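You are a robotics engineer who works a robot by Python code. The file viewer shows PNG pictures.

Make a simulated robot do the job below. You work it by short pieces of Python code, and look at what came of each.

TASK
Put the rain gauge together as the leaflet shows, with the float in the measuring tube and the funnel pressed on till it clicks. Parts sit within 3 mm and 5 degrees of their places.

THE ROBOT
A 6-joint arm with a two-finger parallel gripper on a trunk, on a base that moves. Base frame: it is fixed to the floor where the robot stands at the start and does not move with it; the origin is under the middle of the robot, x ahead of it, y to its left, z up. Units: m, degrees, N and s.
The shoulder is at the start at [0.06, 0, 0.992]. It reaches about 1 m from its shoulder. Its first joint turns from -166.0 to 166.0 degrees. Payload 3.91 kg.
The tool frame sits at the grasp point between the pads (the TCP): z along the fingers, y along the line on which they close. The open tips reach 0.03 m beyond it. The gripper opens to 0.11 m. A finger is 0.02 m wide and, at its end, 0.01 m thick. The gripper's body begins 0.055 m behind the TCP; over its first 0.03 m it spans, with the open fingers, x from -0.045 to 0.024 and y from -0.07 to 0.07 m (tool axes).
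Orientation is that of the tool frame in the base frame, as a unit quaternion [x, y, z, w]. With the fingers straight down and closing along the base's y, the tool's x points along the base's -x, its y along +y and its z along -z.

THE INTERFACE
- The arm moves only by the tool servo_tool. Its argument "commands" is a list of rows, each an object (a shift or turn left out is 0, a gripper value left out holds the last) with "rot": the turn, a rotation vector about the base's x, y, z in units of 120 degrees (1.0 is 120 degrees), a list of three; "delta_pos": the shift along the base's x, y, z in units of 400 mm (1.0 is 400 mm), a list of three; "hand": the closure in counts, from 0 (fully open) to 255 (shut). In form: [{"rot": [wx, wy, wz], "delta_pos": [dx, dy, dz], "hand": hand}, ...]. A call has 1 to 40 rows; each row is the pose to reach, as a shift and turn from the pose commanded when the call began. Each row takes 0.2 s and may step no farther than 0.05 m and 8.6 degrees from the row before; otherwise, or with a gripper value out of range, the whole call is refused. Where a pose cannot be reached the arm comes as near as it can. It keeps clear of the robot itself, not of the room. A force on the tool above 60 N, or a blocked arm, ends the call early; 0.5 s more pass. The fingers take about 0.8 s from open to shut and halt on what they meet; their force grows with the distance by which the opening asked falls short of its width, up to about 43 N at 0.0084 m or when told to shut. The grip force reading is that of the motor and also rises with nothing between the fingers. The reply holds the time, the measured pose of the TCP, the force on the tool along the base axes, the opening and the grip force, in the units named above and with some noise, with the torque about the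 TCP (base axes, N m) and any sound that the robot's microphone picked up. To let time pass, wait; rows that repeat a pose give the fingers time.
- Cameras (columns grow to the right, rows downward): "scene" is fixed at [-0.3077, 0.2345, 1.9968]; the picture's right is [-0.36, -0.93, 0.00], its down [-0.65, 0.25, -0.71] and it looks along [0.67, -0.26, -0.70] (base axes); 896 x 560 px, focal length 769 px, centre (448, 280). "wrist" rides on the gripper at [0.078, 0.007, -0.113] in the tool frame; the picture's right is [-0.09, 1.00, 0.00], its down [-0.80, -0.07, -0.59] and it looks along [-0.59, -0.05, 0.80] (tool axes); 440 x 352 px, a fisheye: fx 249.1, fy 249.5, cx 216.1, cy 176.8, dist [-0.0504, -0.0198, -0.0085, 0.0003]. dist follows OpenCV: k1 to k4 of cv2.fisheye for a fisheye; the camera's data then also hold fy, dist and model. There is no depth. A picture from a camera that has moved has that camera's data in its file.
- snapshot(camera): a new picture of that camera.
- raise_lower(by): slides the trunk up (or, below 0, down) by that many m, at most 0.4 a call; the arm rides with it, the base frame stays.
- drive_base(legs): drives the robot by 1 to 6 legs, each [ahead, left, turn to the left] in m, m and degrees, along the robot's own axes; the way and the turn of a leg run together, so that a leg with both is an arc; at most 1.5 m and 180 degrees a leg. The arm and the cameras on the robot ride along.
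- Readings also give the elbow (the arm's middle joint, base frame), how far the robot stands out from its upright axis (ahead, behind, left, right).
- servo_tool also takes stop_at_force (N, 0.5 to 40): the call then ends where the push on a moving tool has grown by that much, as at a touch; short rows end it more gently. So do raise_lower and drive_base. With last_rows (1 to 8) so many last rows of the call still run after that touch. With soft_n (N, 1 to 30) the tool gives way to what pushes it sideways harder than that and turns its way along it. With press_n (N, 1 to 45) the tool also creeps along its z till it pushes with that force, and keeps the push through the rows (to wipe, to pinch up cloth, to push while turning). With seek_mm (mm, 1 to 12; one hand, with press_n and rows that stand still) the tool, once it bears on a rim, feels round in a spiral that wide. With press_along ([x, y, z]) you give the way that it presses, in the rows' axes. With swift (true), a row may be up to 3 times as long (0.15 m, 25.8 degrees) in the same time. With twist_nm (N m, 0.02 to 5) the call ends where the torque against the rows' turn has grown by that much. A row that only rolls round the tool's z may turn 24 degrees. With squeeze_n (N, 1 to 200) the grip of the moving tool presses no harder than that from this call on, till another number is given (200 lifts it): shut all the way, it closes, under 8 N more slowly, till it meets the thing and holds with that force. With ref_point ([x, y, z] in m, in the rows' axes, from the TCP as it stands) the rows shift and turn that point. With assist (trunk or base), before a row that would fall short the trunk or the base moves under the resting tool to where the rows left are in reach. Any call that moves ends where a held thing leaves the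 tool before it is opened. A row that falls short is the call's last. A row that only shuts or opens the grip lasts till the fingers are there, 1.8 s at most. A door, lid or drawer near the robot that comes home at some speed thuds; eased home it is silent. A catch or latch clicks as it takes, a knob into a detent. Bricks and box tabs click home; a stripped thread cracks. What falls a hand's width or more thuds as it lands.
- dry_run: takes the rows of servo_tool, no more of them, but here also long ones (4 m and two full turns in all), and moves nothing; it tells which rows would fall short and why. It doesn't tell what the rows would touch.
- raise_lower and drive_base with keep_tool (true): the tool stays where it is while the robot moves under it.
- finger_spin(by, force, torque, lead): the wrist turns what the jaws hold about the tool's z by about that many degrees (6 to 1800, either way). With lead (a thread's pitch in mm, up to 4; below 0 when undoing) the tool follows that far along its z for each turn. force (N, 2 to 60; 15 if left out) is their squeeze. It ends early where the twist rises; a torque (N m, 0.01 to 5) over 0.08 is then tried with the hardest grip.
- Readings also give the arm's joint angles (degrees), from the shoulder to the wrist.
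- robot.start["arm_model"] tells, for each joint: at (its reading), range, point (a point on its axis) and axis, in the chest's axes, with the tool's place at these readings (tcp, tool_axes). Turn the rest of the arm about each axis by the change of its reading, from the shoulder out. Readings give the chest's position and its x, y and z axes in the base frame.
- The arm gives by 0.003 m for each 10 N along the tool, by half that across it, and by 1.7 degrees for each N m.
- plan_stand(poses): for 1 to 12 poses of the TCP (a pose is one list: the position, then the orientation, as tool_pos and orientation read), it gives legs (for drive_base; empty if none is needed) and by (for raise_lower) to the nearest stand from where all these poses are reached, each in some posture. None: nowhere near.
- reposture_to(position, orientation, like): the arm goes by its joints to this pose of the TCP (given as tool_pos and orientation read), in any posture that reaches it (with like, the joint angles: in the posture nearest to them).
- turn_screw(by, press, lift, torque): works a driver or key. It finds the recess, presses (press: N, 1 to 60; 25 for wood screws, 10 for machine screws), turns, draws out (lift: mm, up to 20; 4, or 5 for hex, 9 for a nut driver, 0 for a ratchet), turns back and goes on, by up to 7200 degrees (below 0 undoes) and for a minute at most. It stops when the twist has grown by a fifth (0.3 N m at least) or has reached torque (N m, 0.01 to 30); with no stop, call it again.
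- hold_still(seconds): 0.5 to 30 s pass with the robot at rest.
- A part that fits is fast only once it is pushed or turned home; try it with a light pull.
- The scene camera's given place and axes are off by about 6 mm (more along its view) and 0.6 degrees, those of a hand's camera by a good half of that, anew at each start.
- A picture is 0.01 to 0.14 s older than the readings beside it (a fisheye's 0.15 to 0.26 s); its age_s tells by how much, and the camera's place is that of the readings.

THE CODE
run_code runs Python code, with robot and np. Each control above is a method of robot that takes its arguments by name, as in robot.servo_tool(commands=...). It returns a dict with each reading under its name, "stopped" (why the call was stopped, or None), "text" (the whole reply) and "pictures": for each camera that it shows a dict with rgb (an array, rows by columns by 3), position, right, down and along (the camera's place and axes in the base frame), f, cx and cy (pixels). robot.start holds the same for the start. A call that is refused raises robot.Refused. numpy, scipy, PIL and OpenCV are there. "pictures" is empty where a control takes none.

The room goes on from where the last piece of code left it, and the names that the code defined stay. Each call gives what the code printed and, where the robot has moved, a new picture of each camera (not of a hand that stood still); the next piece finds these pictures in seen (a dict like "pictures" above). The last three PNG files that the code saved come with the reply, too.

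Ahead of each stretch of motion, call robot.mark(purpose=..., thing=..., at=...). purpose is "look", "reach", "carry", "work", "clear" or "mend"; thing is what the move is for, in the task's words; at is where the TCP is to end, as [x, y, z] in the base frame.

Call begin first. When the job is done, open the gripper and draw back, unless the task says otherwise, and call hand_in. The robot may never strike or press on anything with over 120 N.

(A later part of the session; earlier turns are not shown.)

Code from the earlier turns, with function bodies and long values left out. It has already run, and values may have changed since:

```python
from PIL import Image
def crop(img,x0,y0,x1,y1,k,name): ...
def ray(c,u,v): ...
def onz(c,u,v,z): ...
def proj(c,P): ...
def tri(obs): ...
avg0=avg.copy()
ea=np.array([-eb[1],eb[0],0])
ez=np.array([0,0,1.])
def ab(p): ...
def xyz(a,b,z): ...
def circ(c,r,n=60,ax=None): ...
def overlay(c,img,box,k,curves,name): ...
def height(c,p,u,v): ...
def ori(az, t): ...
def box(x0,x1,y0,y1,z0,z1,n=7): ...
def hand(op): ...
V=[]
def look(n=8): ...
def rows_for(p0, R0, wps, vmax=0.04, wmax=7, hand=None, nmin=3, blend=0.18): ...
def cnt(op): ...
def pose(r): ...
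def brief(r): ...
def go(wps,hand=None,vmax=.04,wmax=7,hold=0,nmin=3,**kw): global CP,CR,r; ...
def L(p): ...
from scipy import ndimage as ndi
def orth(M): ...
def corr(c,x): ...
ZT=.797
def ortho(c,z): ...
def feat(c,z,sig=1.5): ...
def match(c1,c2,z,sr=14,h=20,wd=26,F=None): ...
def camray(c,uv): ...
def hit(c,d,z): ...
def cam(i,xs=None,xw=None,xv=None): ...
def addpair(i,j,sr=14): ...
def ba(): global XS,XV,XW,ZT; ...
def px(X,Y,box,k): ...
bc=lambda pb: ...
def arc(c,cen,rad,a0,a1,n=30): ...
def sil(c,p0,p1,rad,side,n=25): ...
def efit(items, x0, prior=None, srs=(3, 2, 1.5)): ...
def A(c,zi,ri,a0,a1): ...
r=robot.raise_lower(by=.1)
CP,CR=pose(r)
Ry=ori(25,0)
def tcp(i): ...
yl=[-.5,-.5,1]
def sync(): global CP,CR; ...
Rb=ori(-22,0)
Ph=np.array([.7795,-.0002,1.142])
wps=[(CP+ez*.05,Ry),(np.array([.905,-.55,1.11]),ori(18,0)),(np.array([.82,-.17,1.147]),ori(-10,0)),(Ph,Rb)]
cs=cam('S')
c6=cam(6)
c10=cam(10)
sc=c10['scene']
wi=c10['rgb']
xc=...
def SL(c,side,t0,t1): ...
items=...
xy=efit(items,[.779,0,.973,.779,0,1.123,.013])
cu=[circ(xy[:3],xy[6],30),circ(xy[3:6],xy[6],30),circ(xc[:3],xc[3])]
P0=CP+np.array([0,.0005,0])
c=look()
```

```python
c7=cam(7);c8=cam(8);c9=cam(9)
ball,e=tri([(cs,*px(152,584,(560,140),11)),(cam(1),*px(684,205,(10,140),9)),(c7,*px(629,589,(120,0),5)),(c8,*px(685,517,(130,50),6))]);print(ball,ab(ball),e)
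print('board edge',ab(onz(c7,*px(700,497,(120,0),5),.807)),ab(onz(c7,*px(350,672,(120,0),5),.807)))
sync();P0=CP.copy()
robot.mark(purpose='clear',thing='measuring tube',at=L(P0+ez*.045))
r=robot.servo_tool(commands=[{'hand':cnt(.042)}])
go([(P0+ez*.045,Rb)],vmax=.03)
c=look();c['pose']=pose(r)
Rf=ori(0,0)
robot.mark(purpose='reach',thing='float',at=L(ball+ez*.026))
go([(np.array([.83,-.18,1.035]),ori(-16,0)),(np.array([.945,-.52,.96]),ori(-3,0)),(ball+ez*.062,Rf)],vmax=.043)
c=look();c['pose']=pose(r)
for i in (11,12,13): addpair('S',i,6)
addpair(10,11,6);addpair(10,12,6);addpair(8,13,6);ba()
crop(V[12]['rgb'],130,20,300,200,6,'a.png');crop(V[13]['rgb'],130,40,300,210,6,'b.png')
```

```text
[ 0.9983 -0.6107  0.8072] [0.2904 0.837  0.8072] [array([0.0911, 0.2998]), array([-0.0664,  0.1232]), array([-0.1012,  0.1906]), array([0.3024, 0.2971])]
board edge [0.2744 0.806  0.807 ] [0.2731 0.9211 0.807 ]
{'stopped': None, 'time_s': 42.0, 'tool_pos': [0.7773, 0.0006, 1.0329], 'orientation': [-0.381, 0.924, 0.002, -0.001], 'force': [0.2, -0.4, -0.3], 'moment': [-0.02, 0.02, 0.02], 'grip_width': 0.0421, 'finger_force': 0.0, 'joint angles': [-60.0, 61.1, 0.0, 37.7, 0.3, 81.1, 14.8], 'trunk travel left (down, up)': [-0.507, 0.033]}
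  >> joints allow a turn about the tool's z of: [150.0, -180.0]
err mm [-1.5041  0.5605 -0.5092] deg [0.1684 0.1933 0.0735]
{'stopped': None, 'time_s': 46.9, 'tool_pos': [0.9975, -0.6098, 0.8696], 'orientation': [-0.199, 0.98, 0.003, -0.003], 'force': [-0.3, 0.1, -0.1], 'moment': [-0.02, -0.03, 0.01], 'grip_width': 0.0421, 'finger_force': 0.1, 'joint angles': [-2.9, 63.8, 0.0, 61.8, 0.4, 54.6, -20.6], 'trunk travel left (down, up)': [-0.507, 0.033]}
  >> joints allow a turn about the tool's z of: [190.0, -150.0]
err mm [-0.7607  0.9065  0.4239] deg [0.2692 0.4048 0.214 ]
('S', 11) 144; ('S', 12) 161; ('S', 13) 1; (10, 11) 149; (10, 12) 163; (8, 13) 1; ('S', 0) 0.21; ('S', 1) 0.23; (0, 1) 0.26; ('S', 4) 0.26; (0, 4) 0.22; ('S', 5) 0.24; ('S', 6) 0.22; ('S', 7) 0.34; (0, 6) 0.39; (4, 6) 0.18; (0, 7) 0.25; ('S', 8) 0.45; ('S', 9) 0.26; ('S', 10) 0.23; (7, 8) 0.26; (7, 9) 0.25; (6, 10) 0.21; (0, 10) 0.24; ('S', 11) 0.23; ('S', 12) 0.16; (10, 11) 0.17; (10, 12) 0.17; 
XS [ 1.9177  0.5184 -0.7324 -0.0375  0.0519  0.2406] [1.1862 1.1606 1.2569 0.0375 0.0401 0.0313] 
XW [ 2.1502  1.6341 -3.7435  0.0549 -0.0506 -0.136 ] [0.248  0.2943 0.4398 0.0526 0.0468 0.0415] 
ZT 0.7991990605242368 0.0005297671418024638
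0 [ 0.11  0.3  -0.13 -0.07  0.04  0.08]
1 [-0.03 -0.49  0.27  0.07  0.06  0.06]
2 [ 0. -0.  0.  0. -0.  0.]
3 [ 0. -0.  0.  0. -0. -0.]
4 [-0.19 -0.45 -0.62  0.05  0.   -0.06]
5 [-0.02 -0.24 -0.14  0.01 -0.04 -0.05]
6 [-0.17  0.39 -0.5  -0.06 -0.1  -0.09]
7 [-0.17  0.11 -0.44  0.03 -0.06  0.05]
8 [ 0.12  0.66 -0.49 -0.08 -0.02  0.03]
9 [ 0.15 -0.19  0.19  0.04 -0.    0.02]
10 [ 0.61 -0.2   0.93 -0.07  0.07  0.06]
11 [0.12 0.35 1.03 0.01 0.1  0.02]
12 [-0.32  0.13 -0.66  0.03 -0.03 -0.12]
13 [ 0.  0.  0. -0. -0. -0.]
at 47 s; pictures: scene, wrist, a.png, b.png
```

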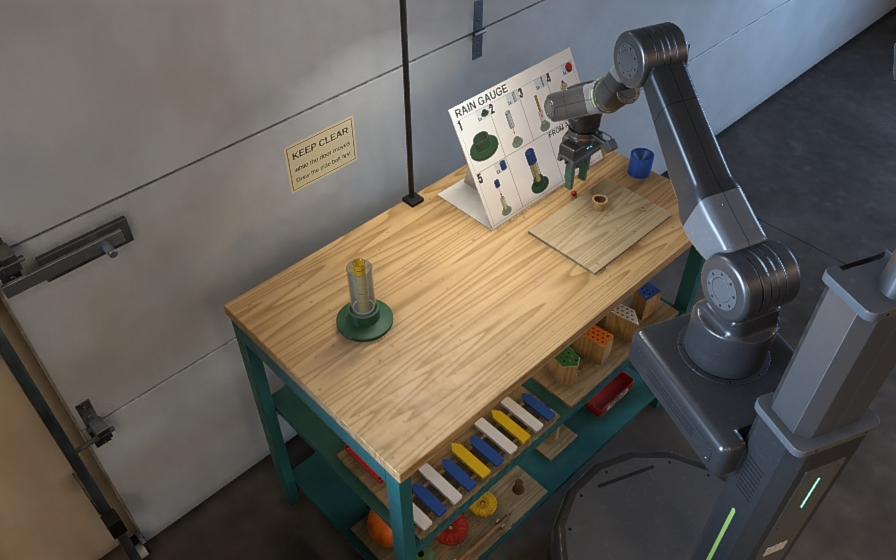

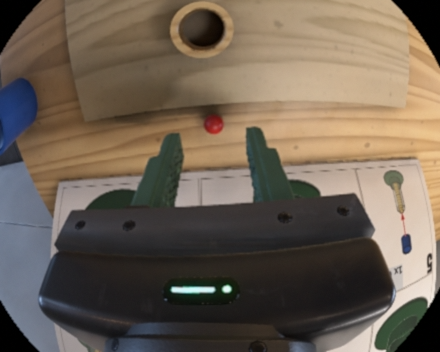

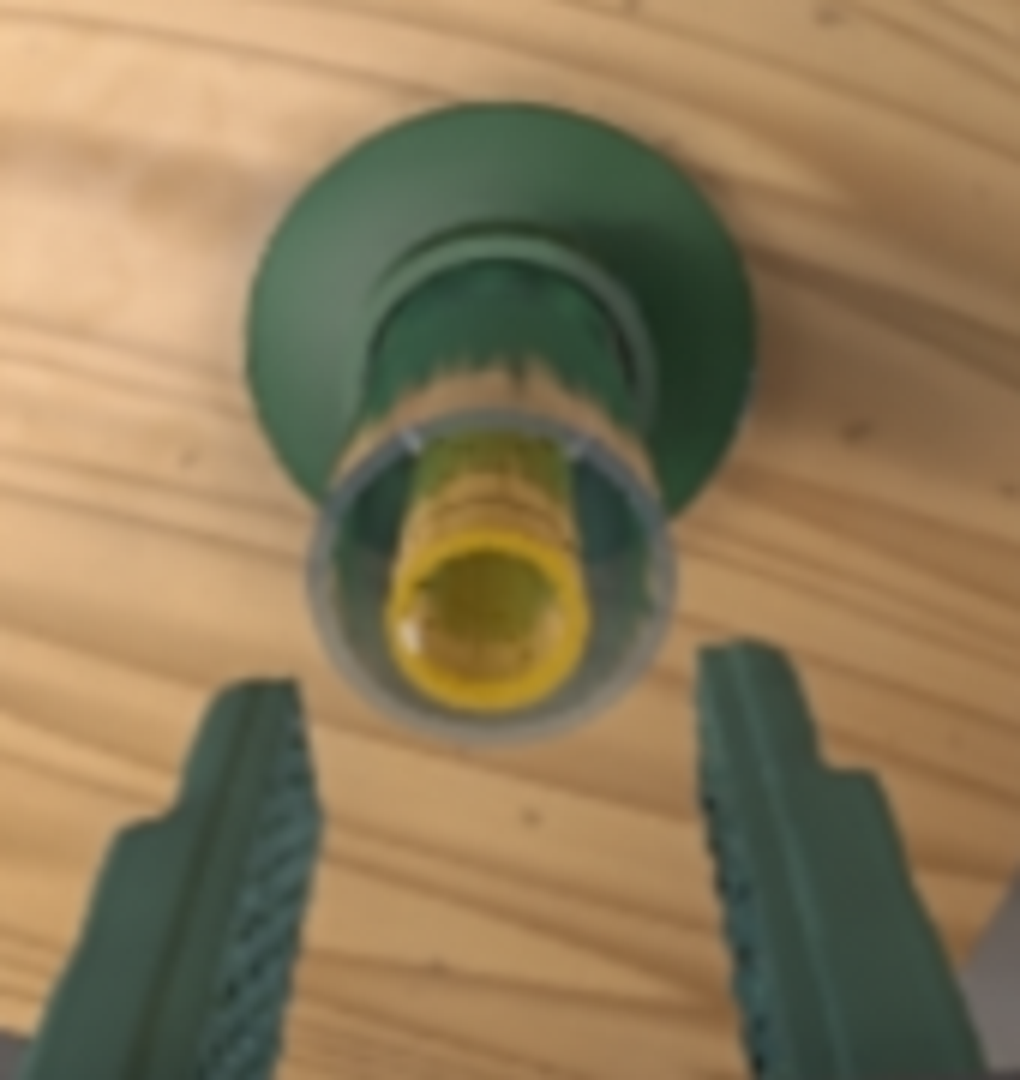

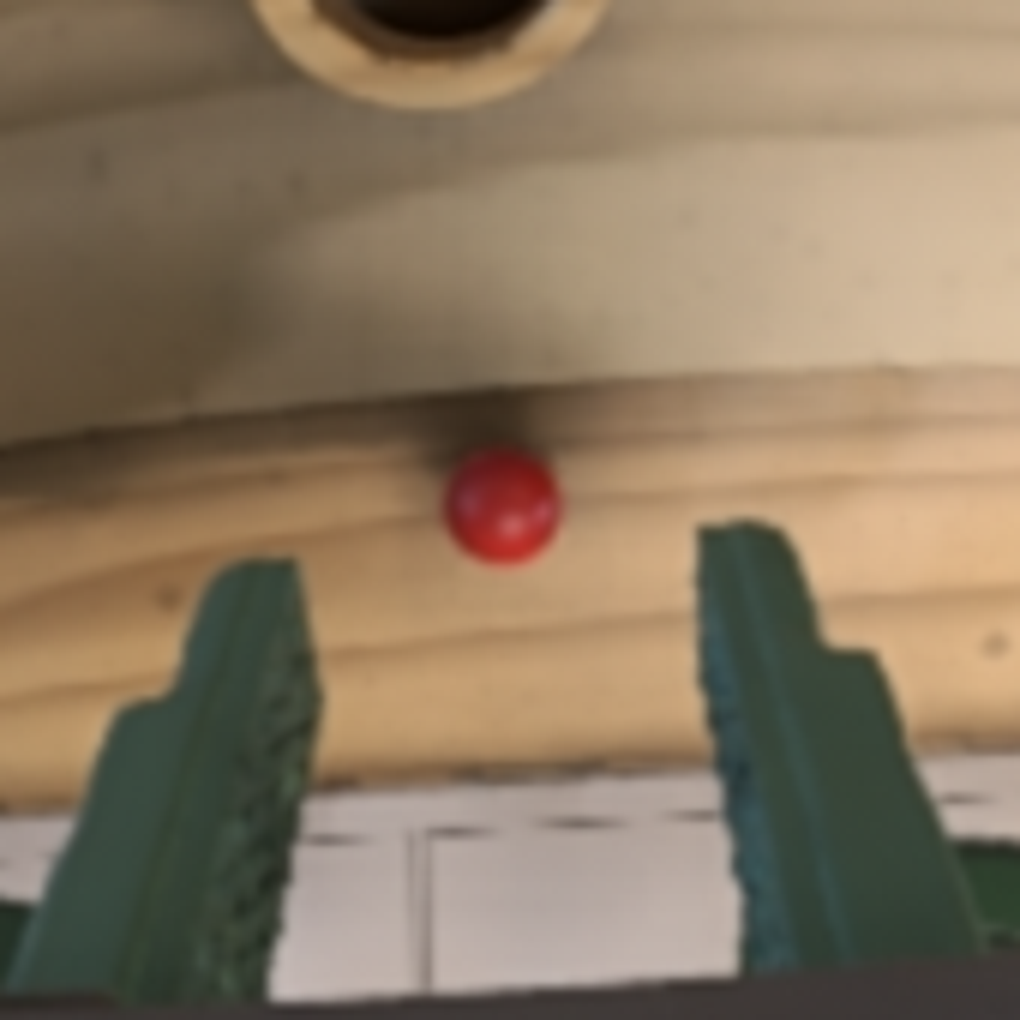

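```python
cs=cam('S');c12=cam(12);c13=cam(13)
b2=onz(c13,*px(503,507,(130,40),6),ZT+.0075);print(b2,tcp(13)[0],'dia',118/6/249.1*np.linalg.norm(b2-c13['position']))
xc=efit([(c12,c12['rgb'],A(c12,2,3,60,300),[1,0,-1]),(cam(6),V[6]['rgb'],A(cam(6),2,3,-180,180),[1,0,-1]),(cs,V[7]['scene'],A(cs,2,3,95,265),[1,0,0])],xc);print('clear top',xc)
xy=efit([(c12,c12['rgb'],A(c12,2,3,50,310),yl),(cs,c13['scene'],A(cs,2,3,95,265),[0,0,1])],[.7794,0,.971,.013]);print('yellow top',xy)
d=b2-tcp(13)[0];d[2]=0
sync();Pb=np.array([b2[0],b2[1],ZT+.0333]);print(d,Pb)
assert np.linalg.norm(d)<.004
robot.mark(purpose='reach',thing='float',at=L(Pb))
go([(Pb,Rf)],vmax=.02,hand=cnt(.03))
c=look();c['pose']=pose(r);print(tcp(14)[0])
c14=cam(14);p,q=tcp(14)
overlay(c14,c14['rgb'],(130,60,300,220),6,[circ([p[0],p[1],ZT+.0075],.0075,20)],'a.png')
```

```text
[ 0.9994 -0.6089  0.8067] [ 0.998  -0.6093  0.8703] dia 0.015610585288067774
res [(30, np.float64(0.07), np.float64(0.31)), (30, np.float64(-0.01), np.float64(0.13)), (30, np.float64(-0.05), np.float64(0.16))]
clear top [ 0.7795 -0.0003  0.9552  0.0261]
res [(29, np.float64(-0.03), np.float64(0.24)), (28, np.float64(0.07), np.float64(0.2))]
yellow top [ 0.779  -0.0012  0.9699  0.0133]
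[0.0014 0.0005 0.    ] [ 0.9994 -0.6089  0.8325]
{'stopped': None, 'time_s': 48.2, 'tool_pos': [0.9988, -0.6099, 0.8317], 'orientation': [-0.196, 0.981, -0.002, 0.002], 'force': [-1.5, -0.2, 0.3], 'moment': [0.0, 0.03, 0.01], 'grip_width': 0.0321, 'finger_force': 0.0, 'joint angles': [-3.0, 67.4, 0.0, 61.7, -0.1, 50.5, -19.8], 'trunk travel left (down, up)': [-0.507, 0.033]}
  >> joints allow a turn about the tool's z of: [190.0, -150.0]
err mm [-0.6138 -1.0455 -0.7991] deg [-0.1794 -0.2698 -0.1455]
[ 0.9988 -0.6095  0.8319]
at 48 s; pictures: scene, wrist, a.png
```

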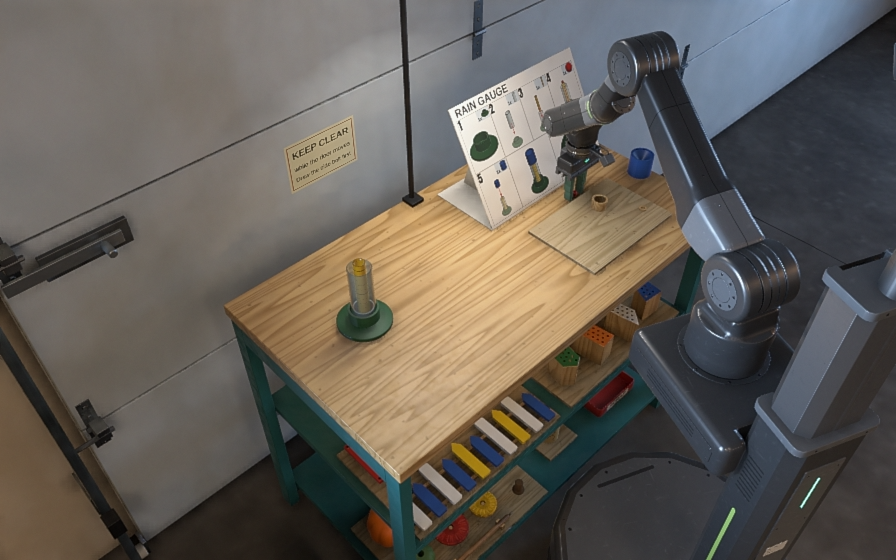

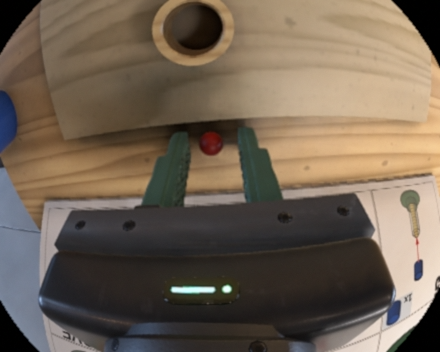

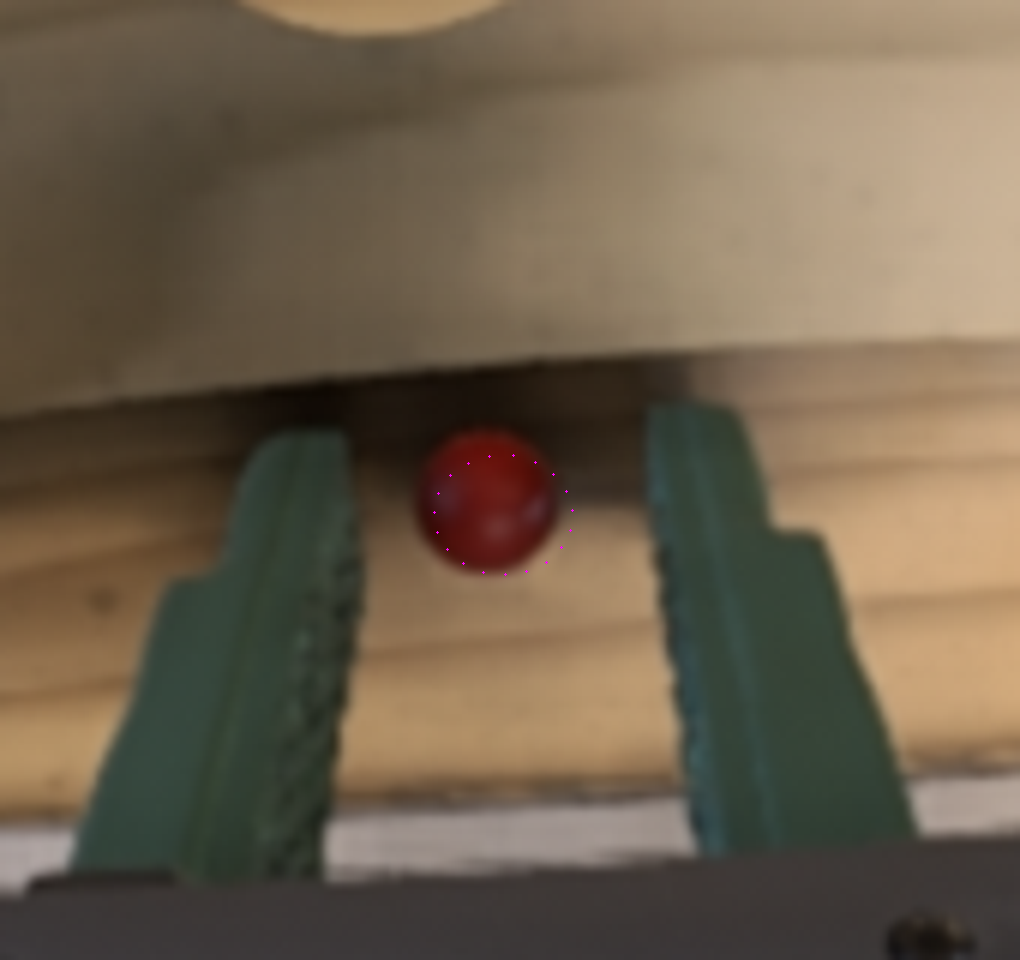

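```python
r=robot.servo_tool(commands=[{'hand':255}],squeeze_n=7.5);brief(r)
c=look();c['pose']=pose(r)
crop(c['rgb'],130,60,300,220,6,'a.png')
```

```text
{'stopped': None, 'time_s': 50.0, 'tool_pos': [0.9983, -0.6108, 0.8324], 'orientation': [-0.197, 0.98, -0.001, 0.0], 'force': [0.5, 1.0, -0.3], 'moment': [0.03, 0.0, 0.03], 'grip_width': 0.0148, 'finger_force': 8.2, 'joint angles': [-3.0, 67.5, 0.0, 61.3, -0.1, 51.1, -19.9], 'trunk travel left (down, up)': [-0.507, 0.033]}
  >> mean force: [-0.01, 0.06, -0.13]
  >> joints allow a turn about the tool's z of: [190.0, -150.0]
at 50 s; pictures: scene, wrist, a.png
```

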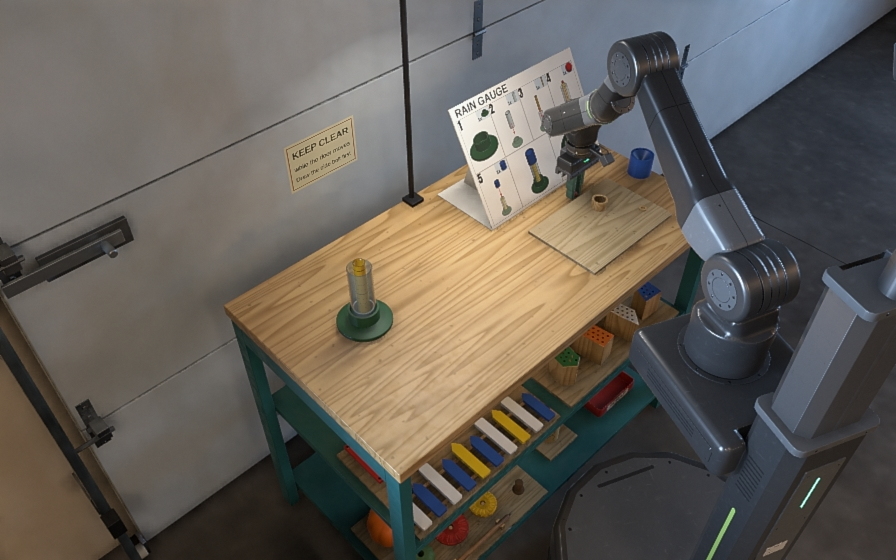

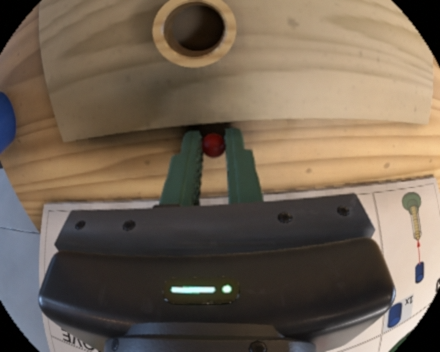

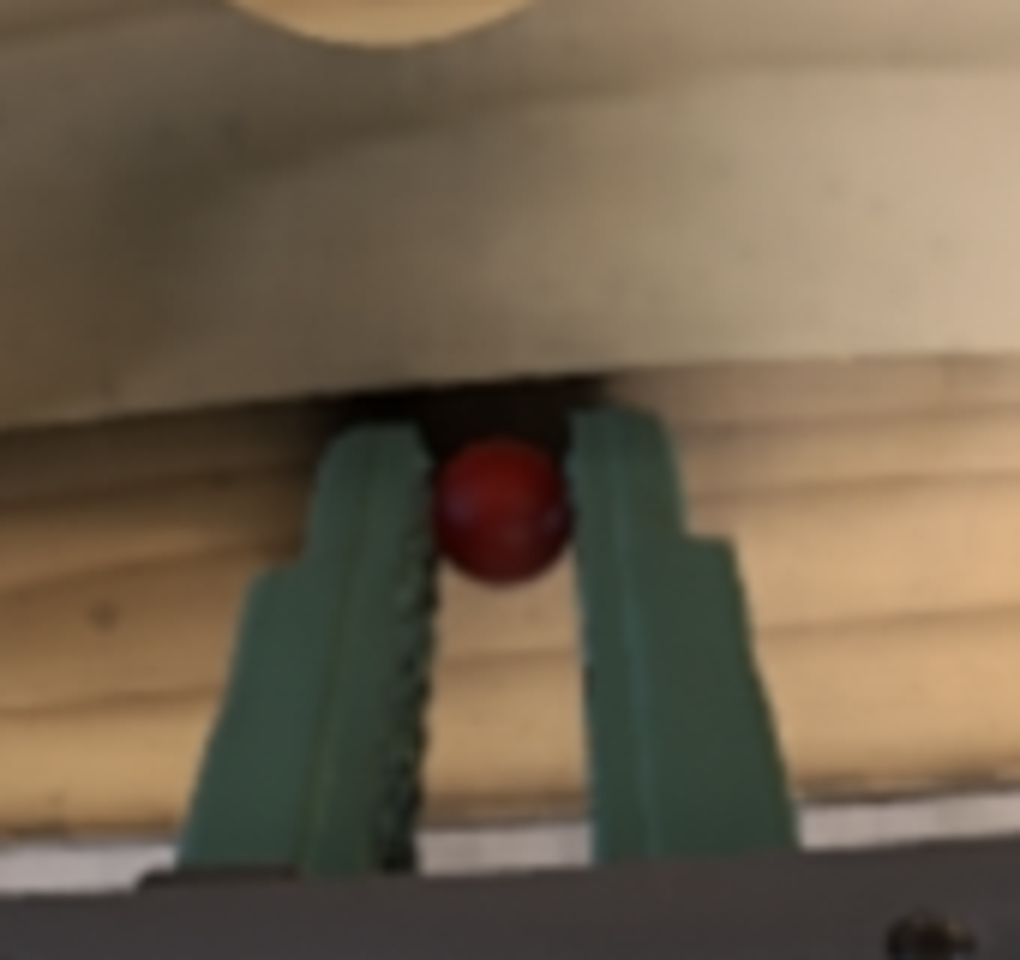

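```python
sync();Pd=np.array([.7792,-.0009,1.012])
robot.mark(purpose='carry',thing='float',at=L(Pd-ez*.01))
go([(CP+ez*.045-ea*.008,Rf),(np.array([.935,-.50,.965]),ori(-4,0)),(np.array([.815,-.13,1.028]),ori(-18,0)),(Pd,Rb)],vmax=.04,hold=1)
c=look();c['pose']=pose(r)
addpair('S',16,6);addpair(12,16,6)
import io,contextlib
def qba():
    with contextlib.redirect_stdout(io.StringIO()): ba()
qba();c16=cam(16);cs=cam('S');p,q=tcp(16);print(p,p+q.apply([0,0,.025]))
xy=efit([(cam(12),V[12]['rgb'],A(cam(12),2,3,50,310),yl),(c16,c16['rgb'],A(c16,2,4,-70,70),[1,1,-1]),(cs,V[13]['scene'],A(cs,2,3,95,265),[0,0,1])],[.779,-.0012,.970,.013,.0103]);print('yellow top',xy)
overlay(c16,c16['rgb'],(160,80,270,190),9,[circ([p[0],p[1],xy[2]],.0075,30),circ(xy[:3],.013)],'a.png');crop(c16['scene'],320,220,400,348,9,'b.png')
```

```text
{'stopped': None, 'time_s': 55.5, 'tool_pos': [0.7804, -0.0006, 1.0108], 'orientation': [-0.381, 0.925, 0.0, 0.001], 'force': [-0.5, 0.7, -0.1], 'moment': [-0.01, 0.0, 0.0], 'grip_width': 0.0148, 'finger_force': 8.2, 'joint angles': [-59.8, 62.3, 0.0, 39.0, -0.1, 78.4, 14.9], 'trunk travel left (down, up)': [-0.507, 0.033]}
  >> joints allow a turn about the tool's z of: [150.0, -180.0]
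err mm [ 1.2  0.3 -1.2] deg [ 0.0436 -0.1059  0.0298]
('S', 16) 127; (12, 16) 132; [ 0.7795 -0.0002  1.0107] [ 0.7796 -0.0001  0.9857]
res [(29, np.float64(-0.05), np.float64(0.25)), (30, np.float64(-0.05), np.float64(0.31)), (29, np.float64(0.08), np.float64(0.2))]
yellow top [ 0.7791 -0.0012  0.97    0.0133  0.0104]
at 56 s; pictures: scene, wrist, a.png, b.png
```

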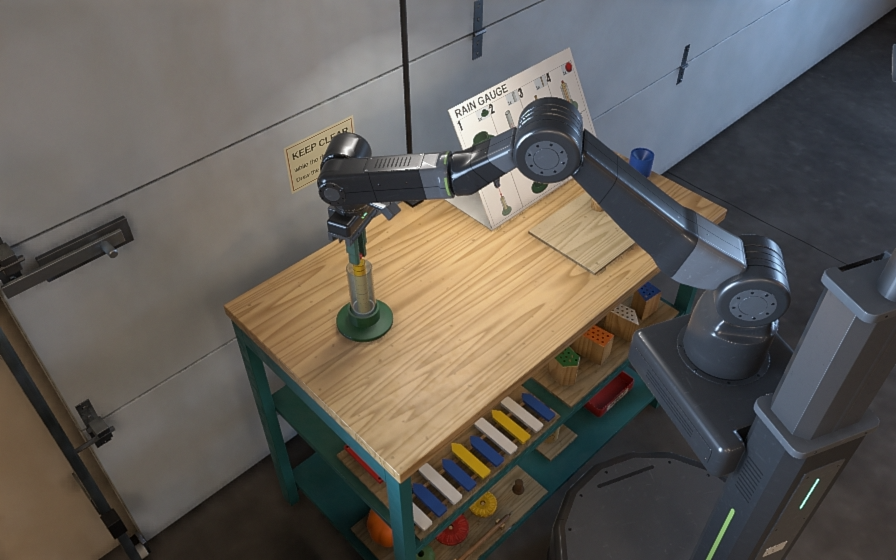

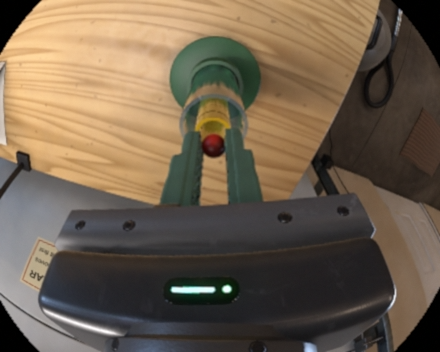

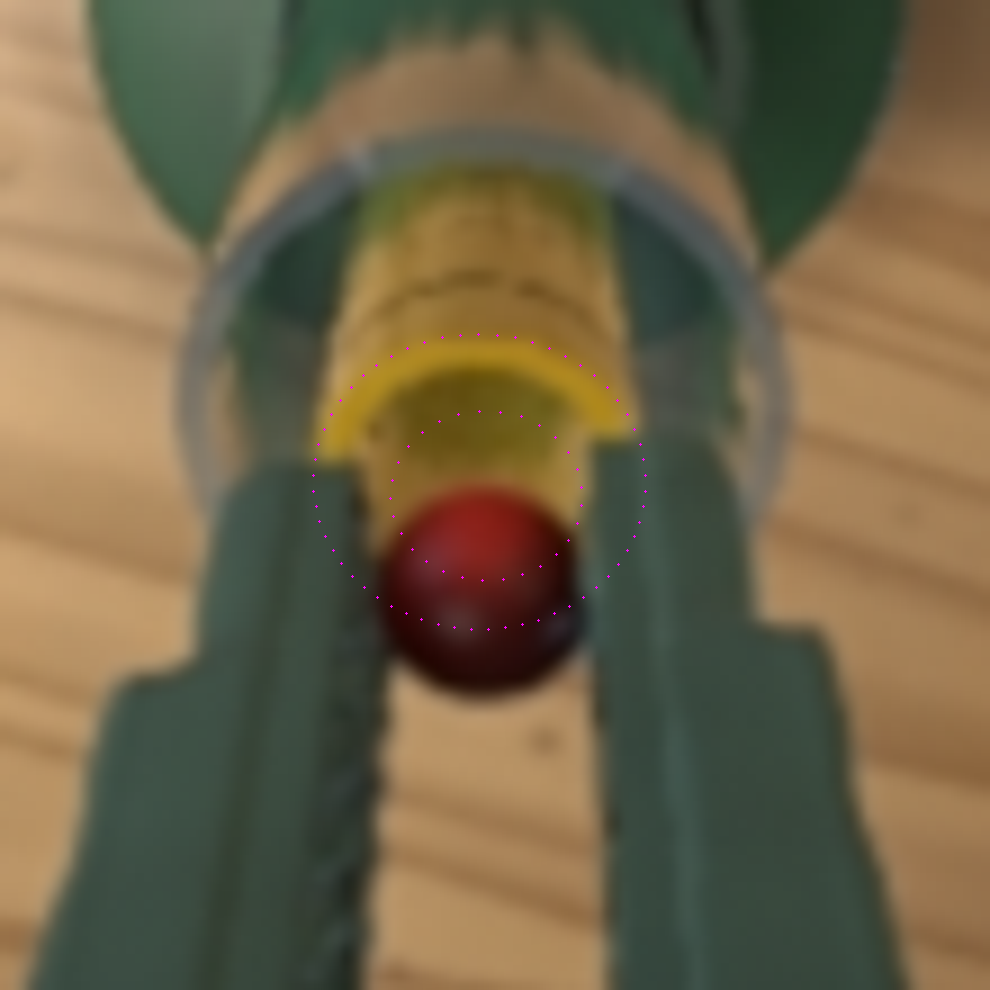

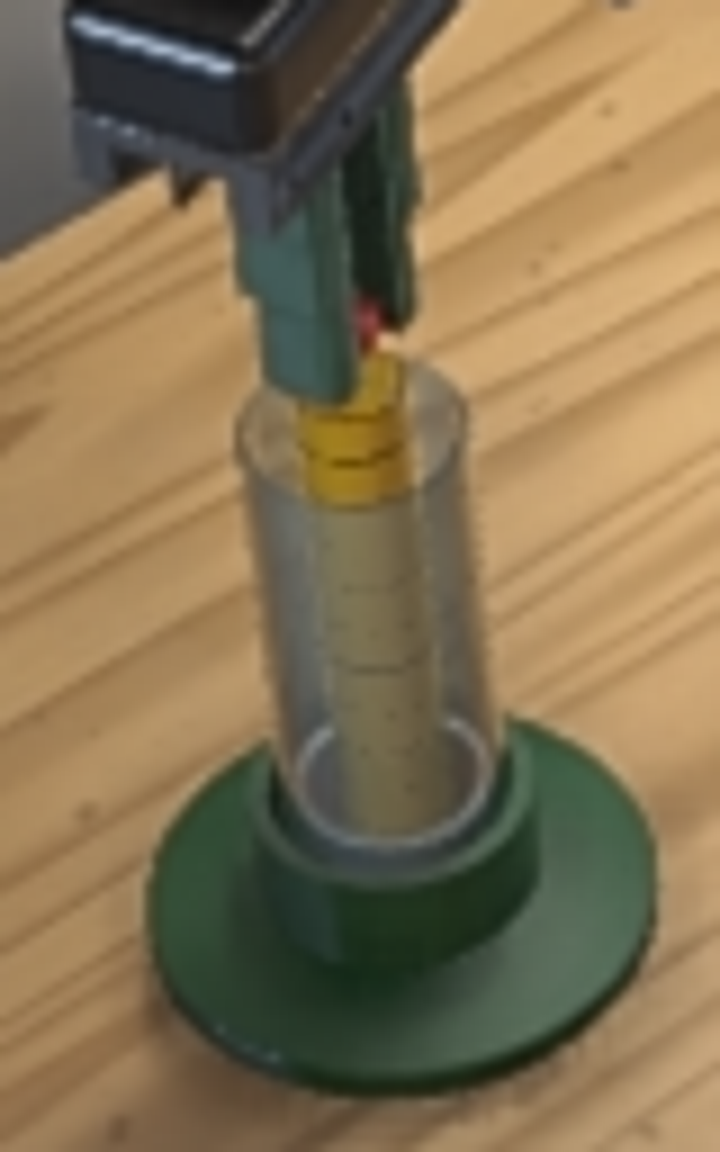

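```python
Pd=CP+np.array([-.0003,-.0008,-.0085])
go([(Pd,Rb)],nmin=2)
r=robot.servo_tool(commands=[{'hand':cnt(.021)}]*2);brief(r)
c=look();c['pose']=pose(r)
crop(c['rgb'],160,80,270,190,9,'a.png')
Image.fromarray(np.hstack([np.array(Image.fromarray(v['scene'].astype(np.uint8)).crop((335,245,395,345)).resize((600,1000),Image.BICUBIC)) for v in (V[16],V[17])])).save('b.png')
cs=cam('S');c7=cam(7);c8=cam(8);c9=cam(9)
bl=[1,0,-1]
f0=tri([(cs,*px(906,160,(560,140),11)),(c8,99,188),(c7,110,166)]);print(f0)
items=[(cs,avg0,A(cs,2,3,100,260),[1,0,0]),(cs,avg0,A(cs,4,3,-80,80),bl),(c8,c8['rgb'],A(c8,4,3,-75,75),bl),(c7,c7['rgb'],A(c7,4,3,-75,75),bl),(c7,c7['rgb'],A(c7,2,3,100,260),bl)]
xf=efit(items,[*f0[0],.029,ZT]);print('funnel',xf)
overlay(c7,c7['rgb'],(80,120,150,195),12,[circ(xf[:3],xf[3]),circ([xf[0],xf[1],xf[4]],xf[3])],'c.png')
```

```text
{'stopped': None, 'time_s': 56.7, 'tool_pos': [0.7807, -0.0013, 1.0022], 'orientation': [-0.381, 0.925, 0.0, 0.001], 'force': [-0.4, -0.5, 0.1], 'moment': [0.0, 0.0, -0.01], 'grip_width': 0.0148, 'finger_force': 7.4, 'joint angles': [-59.8, 62.6, 0.0, 39.6, -0.1, 77.5, 14.8], 'trunk travel left (down, up)': [-0.507, 0.033]}
  >> joints allow a turn about the tool's z of: [150.0, -180.0]
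err mm [ 1.8  0.4 -1.3] deg [ 0.0436 -0.1059  0.0298]
{'stopped': None, 'time_s': 57.7, 'tool_pos': [0.7799, -0.0015, 1.0031], 'orientation': [-0.381, 0.925, -0.001, 0.001], 'force': [-0.8, 0.0, -0.4], 'moment': [-0.02, 0.02, 0.02], 'grip_width': 0.0209, 'finger_force': 0.0, 'joint angles': [-59.8, 62.6, 0.0, 39.6, -0.1, 77.6, 14.8], 'trunk travel left (down, up)': [-0.507, 0.033]}
  >> mean force: [-0.11, 0.09, 0.09]
  >> joints allow a turn about the tool's z of: [150.0, -180.0]
  >> heard: thud
(array([ 1.0248, -0.814 ,  0.8539]), [array([-0.3483,  0.2621]), array([-1.0431,  0.5381]), array([ 0.3647, -0.2258])])
res [(30, np.float64(0.17), np.float64(0.08)), (30, np.float64(0.12), np.float64(0.09)), (30, np.float64(-0.03), np.float64(0.14)), (30, np.float64(0.01), np.float64(0.12)), (30, np.float64(-0.13), np.float64(0.08))]
funnel [ 1.0242 -0.8152  0.8551  0.0296  0.8   ]
at 58 s; pictures: scene, wrist, a.png, b.png, c.png
```

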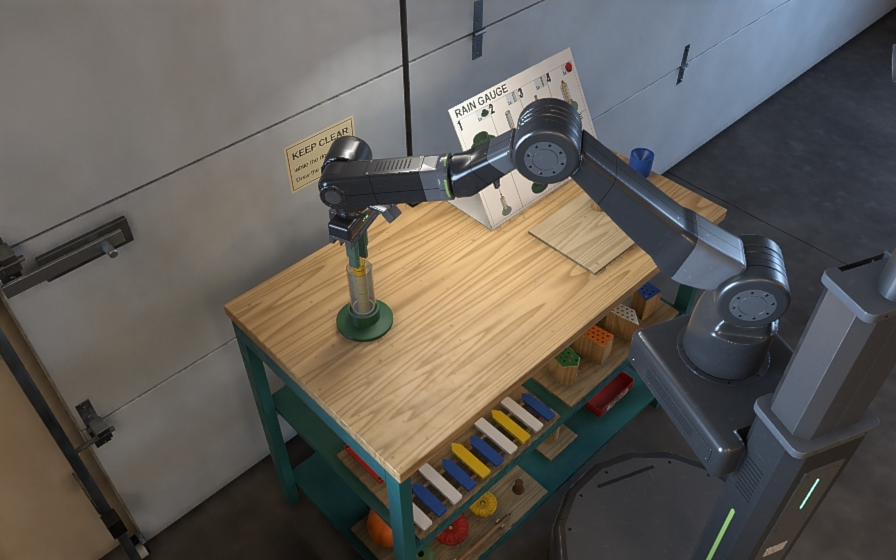

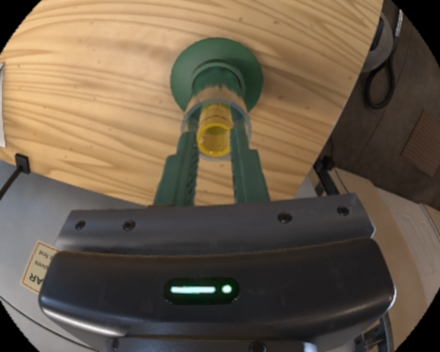

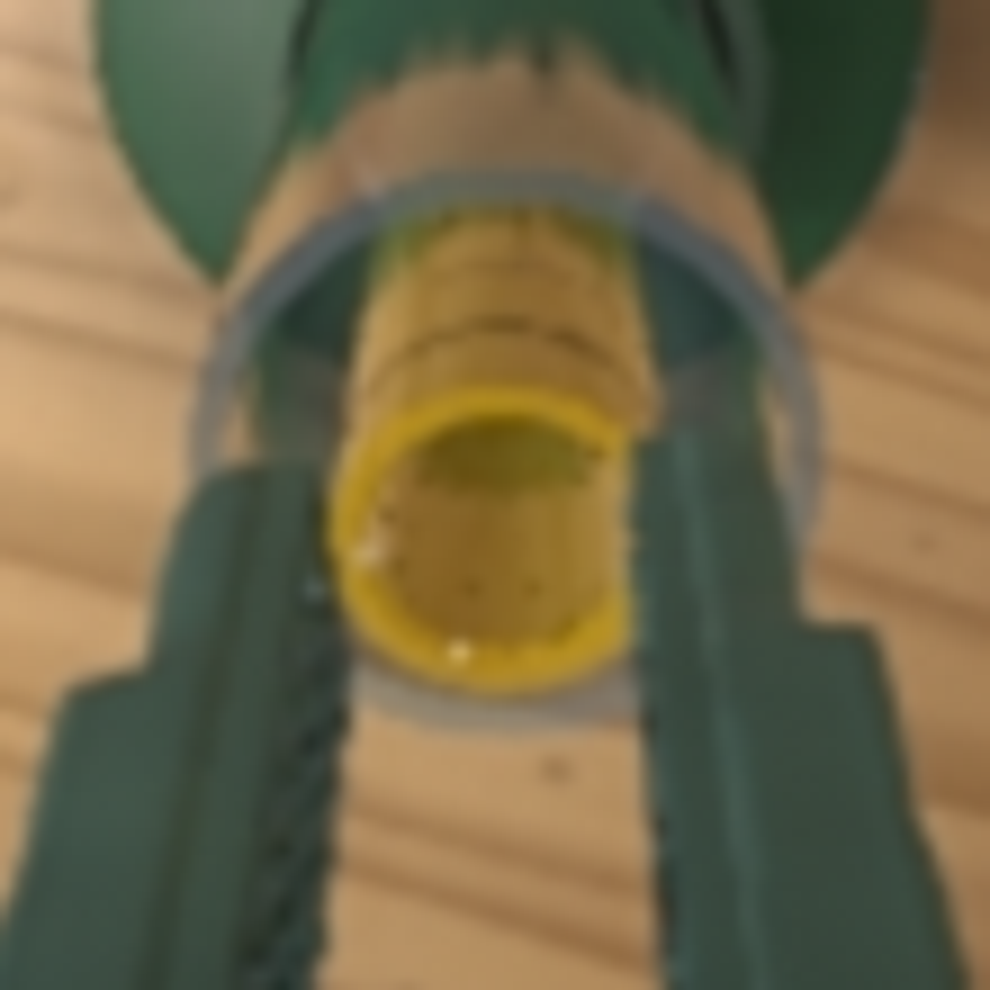

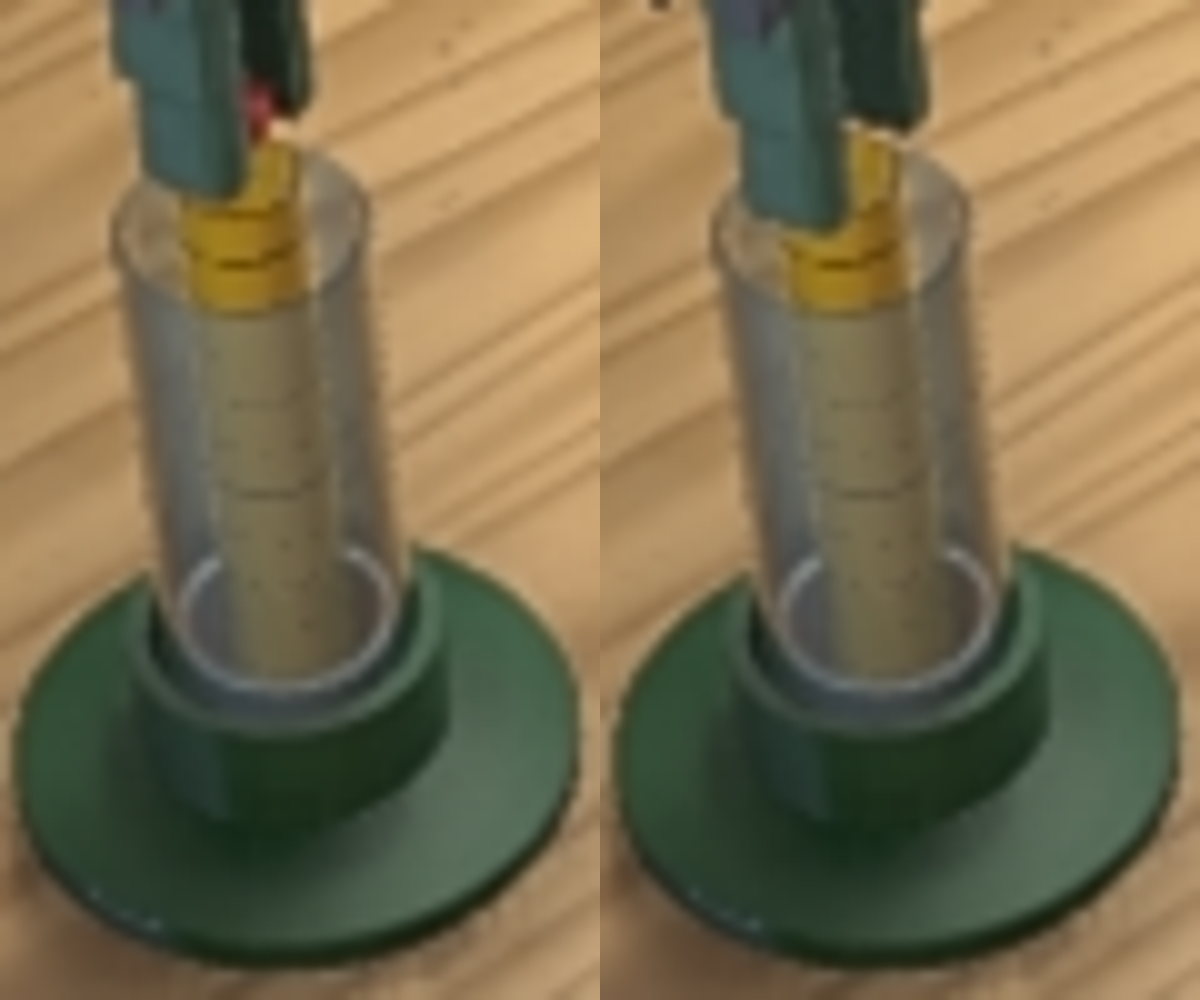

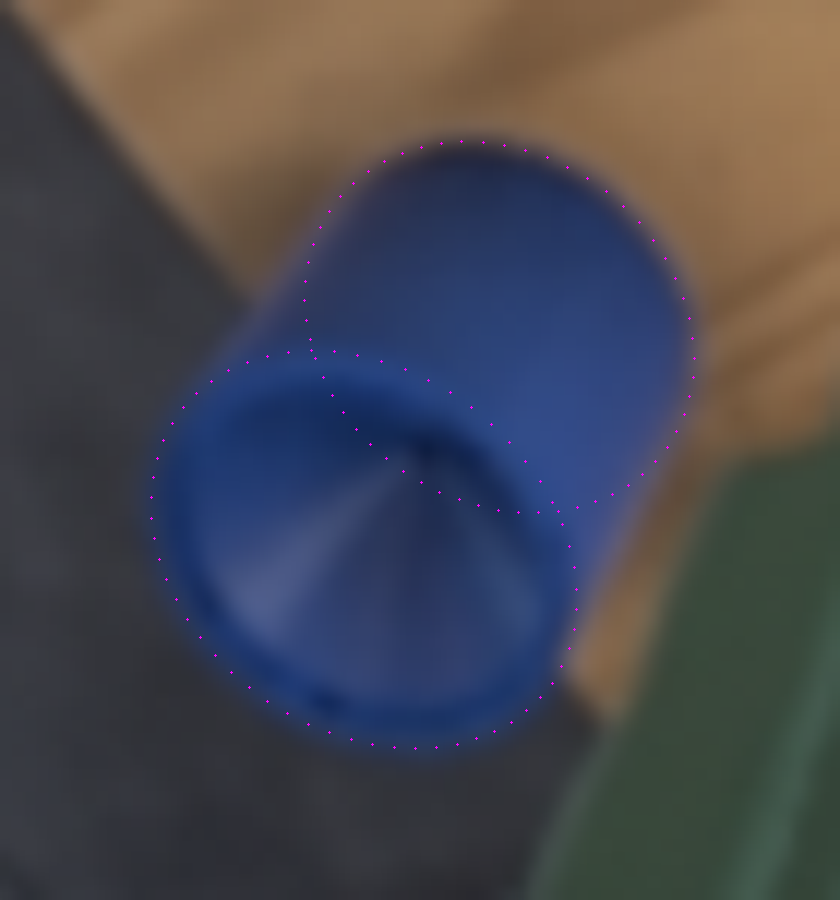

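```python
def reds(im):
    m=(im[...,0]>90)&(im[...,0]>2.2*im[...,1])&(im[...,0]>2*im[...,2])&(im[...,2]>.5*im[...,1]);l,n=ndi.label(m)
    return [(int(x),int(y),int((l==i+1).sum())) for i,(y,x) in enumerate(ndi.center_of_mass(m,l,range(1,n+1))) if (l==i+1).sum()>2]
print(reds(V[16]['scene']),'\n',reds(V[17]['scene']),'\n',reds(V[16]['rgb']),reds(V[17]['rgb']))
sync();Rn=ori(30,0);Pf=np.array([1.0242,-.8152,.839])
wps=[(CP+ez*.03,Rb),(np.array([.83,-.2,1.04]),ori(-10,0)),(np.array([.985,-.72,.96]),ori(26,0)),(Pf+ez*.066,Rn)]
print(robot.dry_run(commands=rows_for(CP,CR,wps+[(Pf,Rn)]))['text'])
robot.mark(purpose='reach',thing='funnel',at=L(Pf))
go(wps,vmax=.04,hand=lambda s:None if s<.1 else cnt(.088),squeeze_n=200)
c=look();c['pose']=pose(r)
addpair('S',18,6);qba();c18=cam(18);print(tcp(18)[0]);print(reds(c['scene']))
xf2=efit([(c18,c18['rgb'],lambda x,dr:arc(c18,np.array([x[0],x[1],ZT]),x[3]+dr,-70,70),bl),(c18,c18['rgb'],A(c18,2,3,85,275),bl)],xf[:4]);print(xf2)
overlay(c18,c18['rgb'],(130,40,300,210),6,[circ(xf2[:3],xf2[3]),circ([xf2[0],xf2[1],ZT],xf2[3])],'a.png')
```

```text
[(568, 65, 27), (364, 464, 148), (457, 530, 276)] 
 [(568, 65, 27), (364, 464, 154), (457, 530, 275)] 
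 [(211, 139, 126)] []
every row is in reach
Traceback (most recent call last):
  File "code30", line 10, in <module>
    go(wps,vmax=.04,hand=lambda s:None if s<.1 else cnt(.088),squeeze_n=200)
    ~~^^^^^^^^^^^^^^^^^^^^^^^^^^^^^^^^^^^^^^^^^^^^^^^^^^^^^^^^^^^^^^^^^^^^^^
  File "code8", line 12, in go
    r=robot.servo_tool(commands=rows,**kw)
Refused: row 6 steps farther than a row can; nothing moved
at 58 s; pictures: scene, wrist
```

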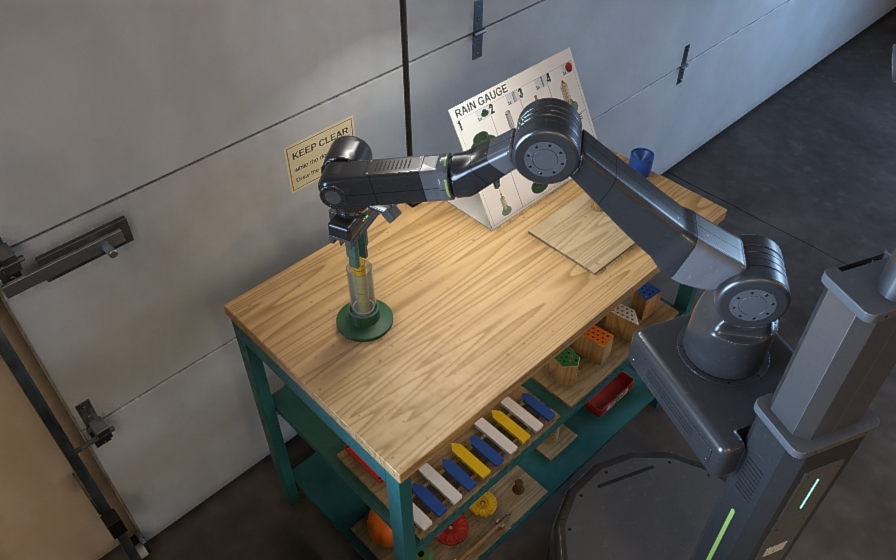

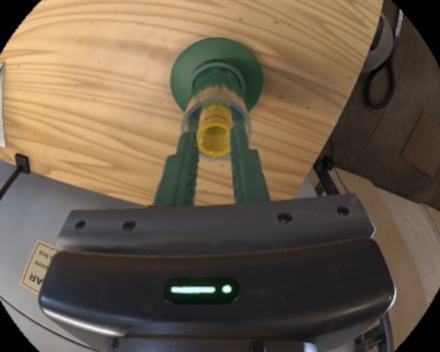

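```python
a,b=V[16]['scene'],V[17]['scene']
g=a[350:400,330:420].mean((0,1))/b[350:400,330:420].mean((0,1))
crop(np.clip(128+8*(b*g-a),0,255),335,245,395,345,10,'b.png')
go(wps,vmax=.035,hand=lambda s:None if s<.1 else cnt(.088),squeeze_n=200)
c=look();c['pose']=pose(r)
addpair('S',18,6);qba();c18=cam(18);print(tcp(18)[0]);print(reds(c['scene']))
xf2=efit([(c18,c18['rgb'],lambda x,dr:arc(c18,np.array([x[0],x[1],ZT]),x[3]+dr,-70,70),bl),(c18,c18['rgb'],A(c18,2,3,85,275),bl)],xf[:4]);print(xf2)
overlay(c18,c18['rgb'],(130,40,300,210),6,[circ(xf2[:3],xf2[3]),circ([xf2[0],xf2[1],ZT],xf2[3])],'a.png')
a,b=V[13]['scene'],V[18]['scene']
g=a[350:400,330:420].mean((0,1))/b[350:400,330:420].mean((0,1))
crop(np.clip(128+5*(b*g-a),0,255),100,150,700,560,2,'c.png')
```

```text
{'stopped': None, 'time_s': 64.8, 'tool_pos': [1.0248, -0.8142, 0.9059], 'orientation': [0.061, 0.998, -0.002, -0.001], 'force': [0.5, 0.0, -0.1], 'moment': [0.0, -0.01, -0.02], 'grip_width': 0.0877, 'finger_force': 0.1, 'joint angles': [14.3, 68.5, 0.0, 44.1, -0.2, 67.5, -7.4], 'trunk travel left (down, up)': [-0.507, 0.033]}
  >> joints allow a turn about the tool's z of: [180.0, -160.0]
err mm [0.6 1.  0.9] deg [-0.2215  0.1289  0.2617]
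('S', 18) 1; [ 1.0254 -0.8151  0.9054]
[(568, 65, 24), (364, 464, 153), (457, 530, 280)]
res [(30, np.float64(-0.03), np.float64(0.09)), (30, np.float64(0.02), np.float64(0.14))]
[ 1.0256 -0.8146  0.8545  0.03  ]
at 65 s; pictures: scene, wrist, b.png, a.png, c.png
```

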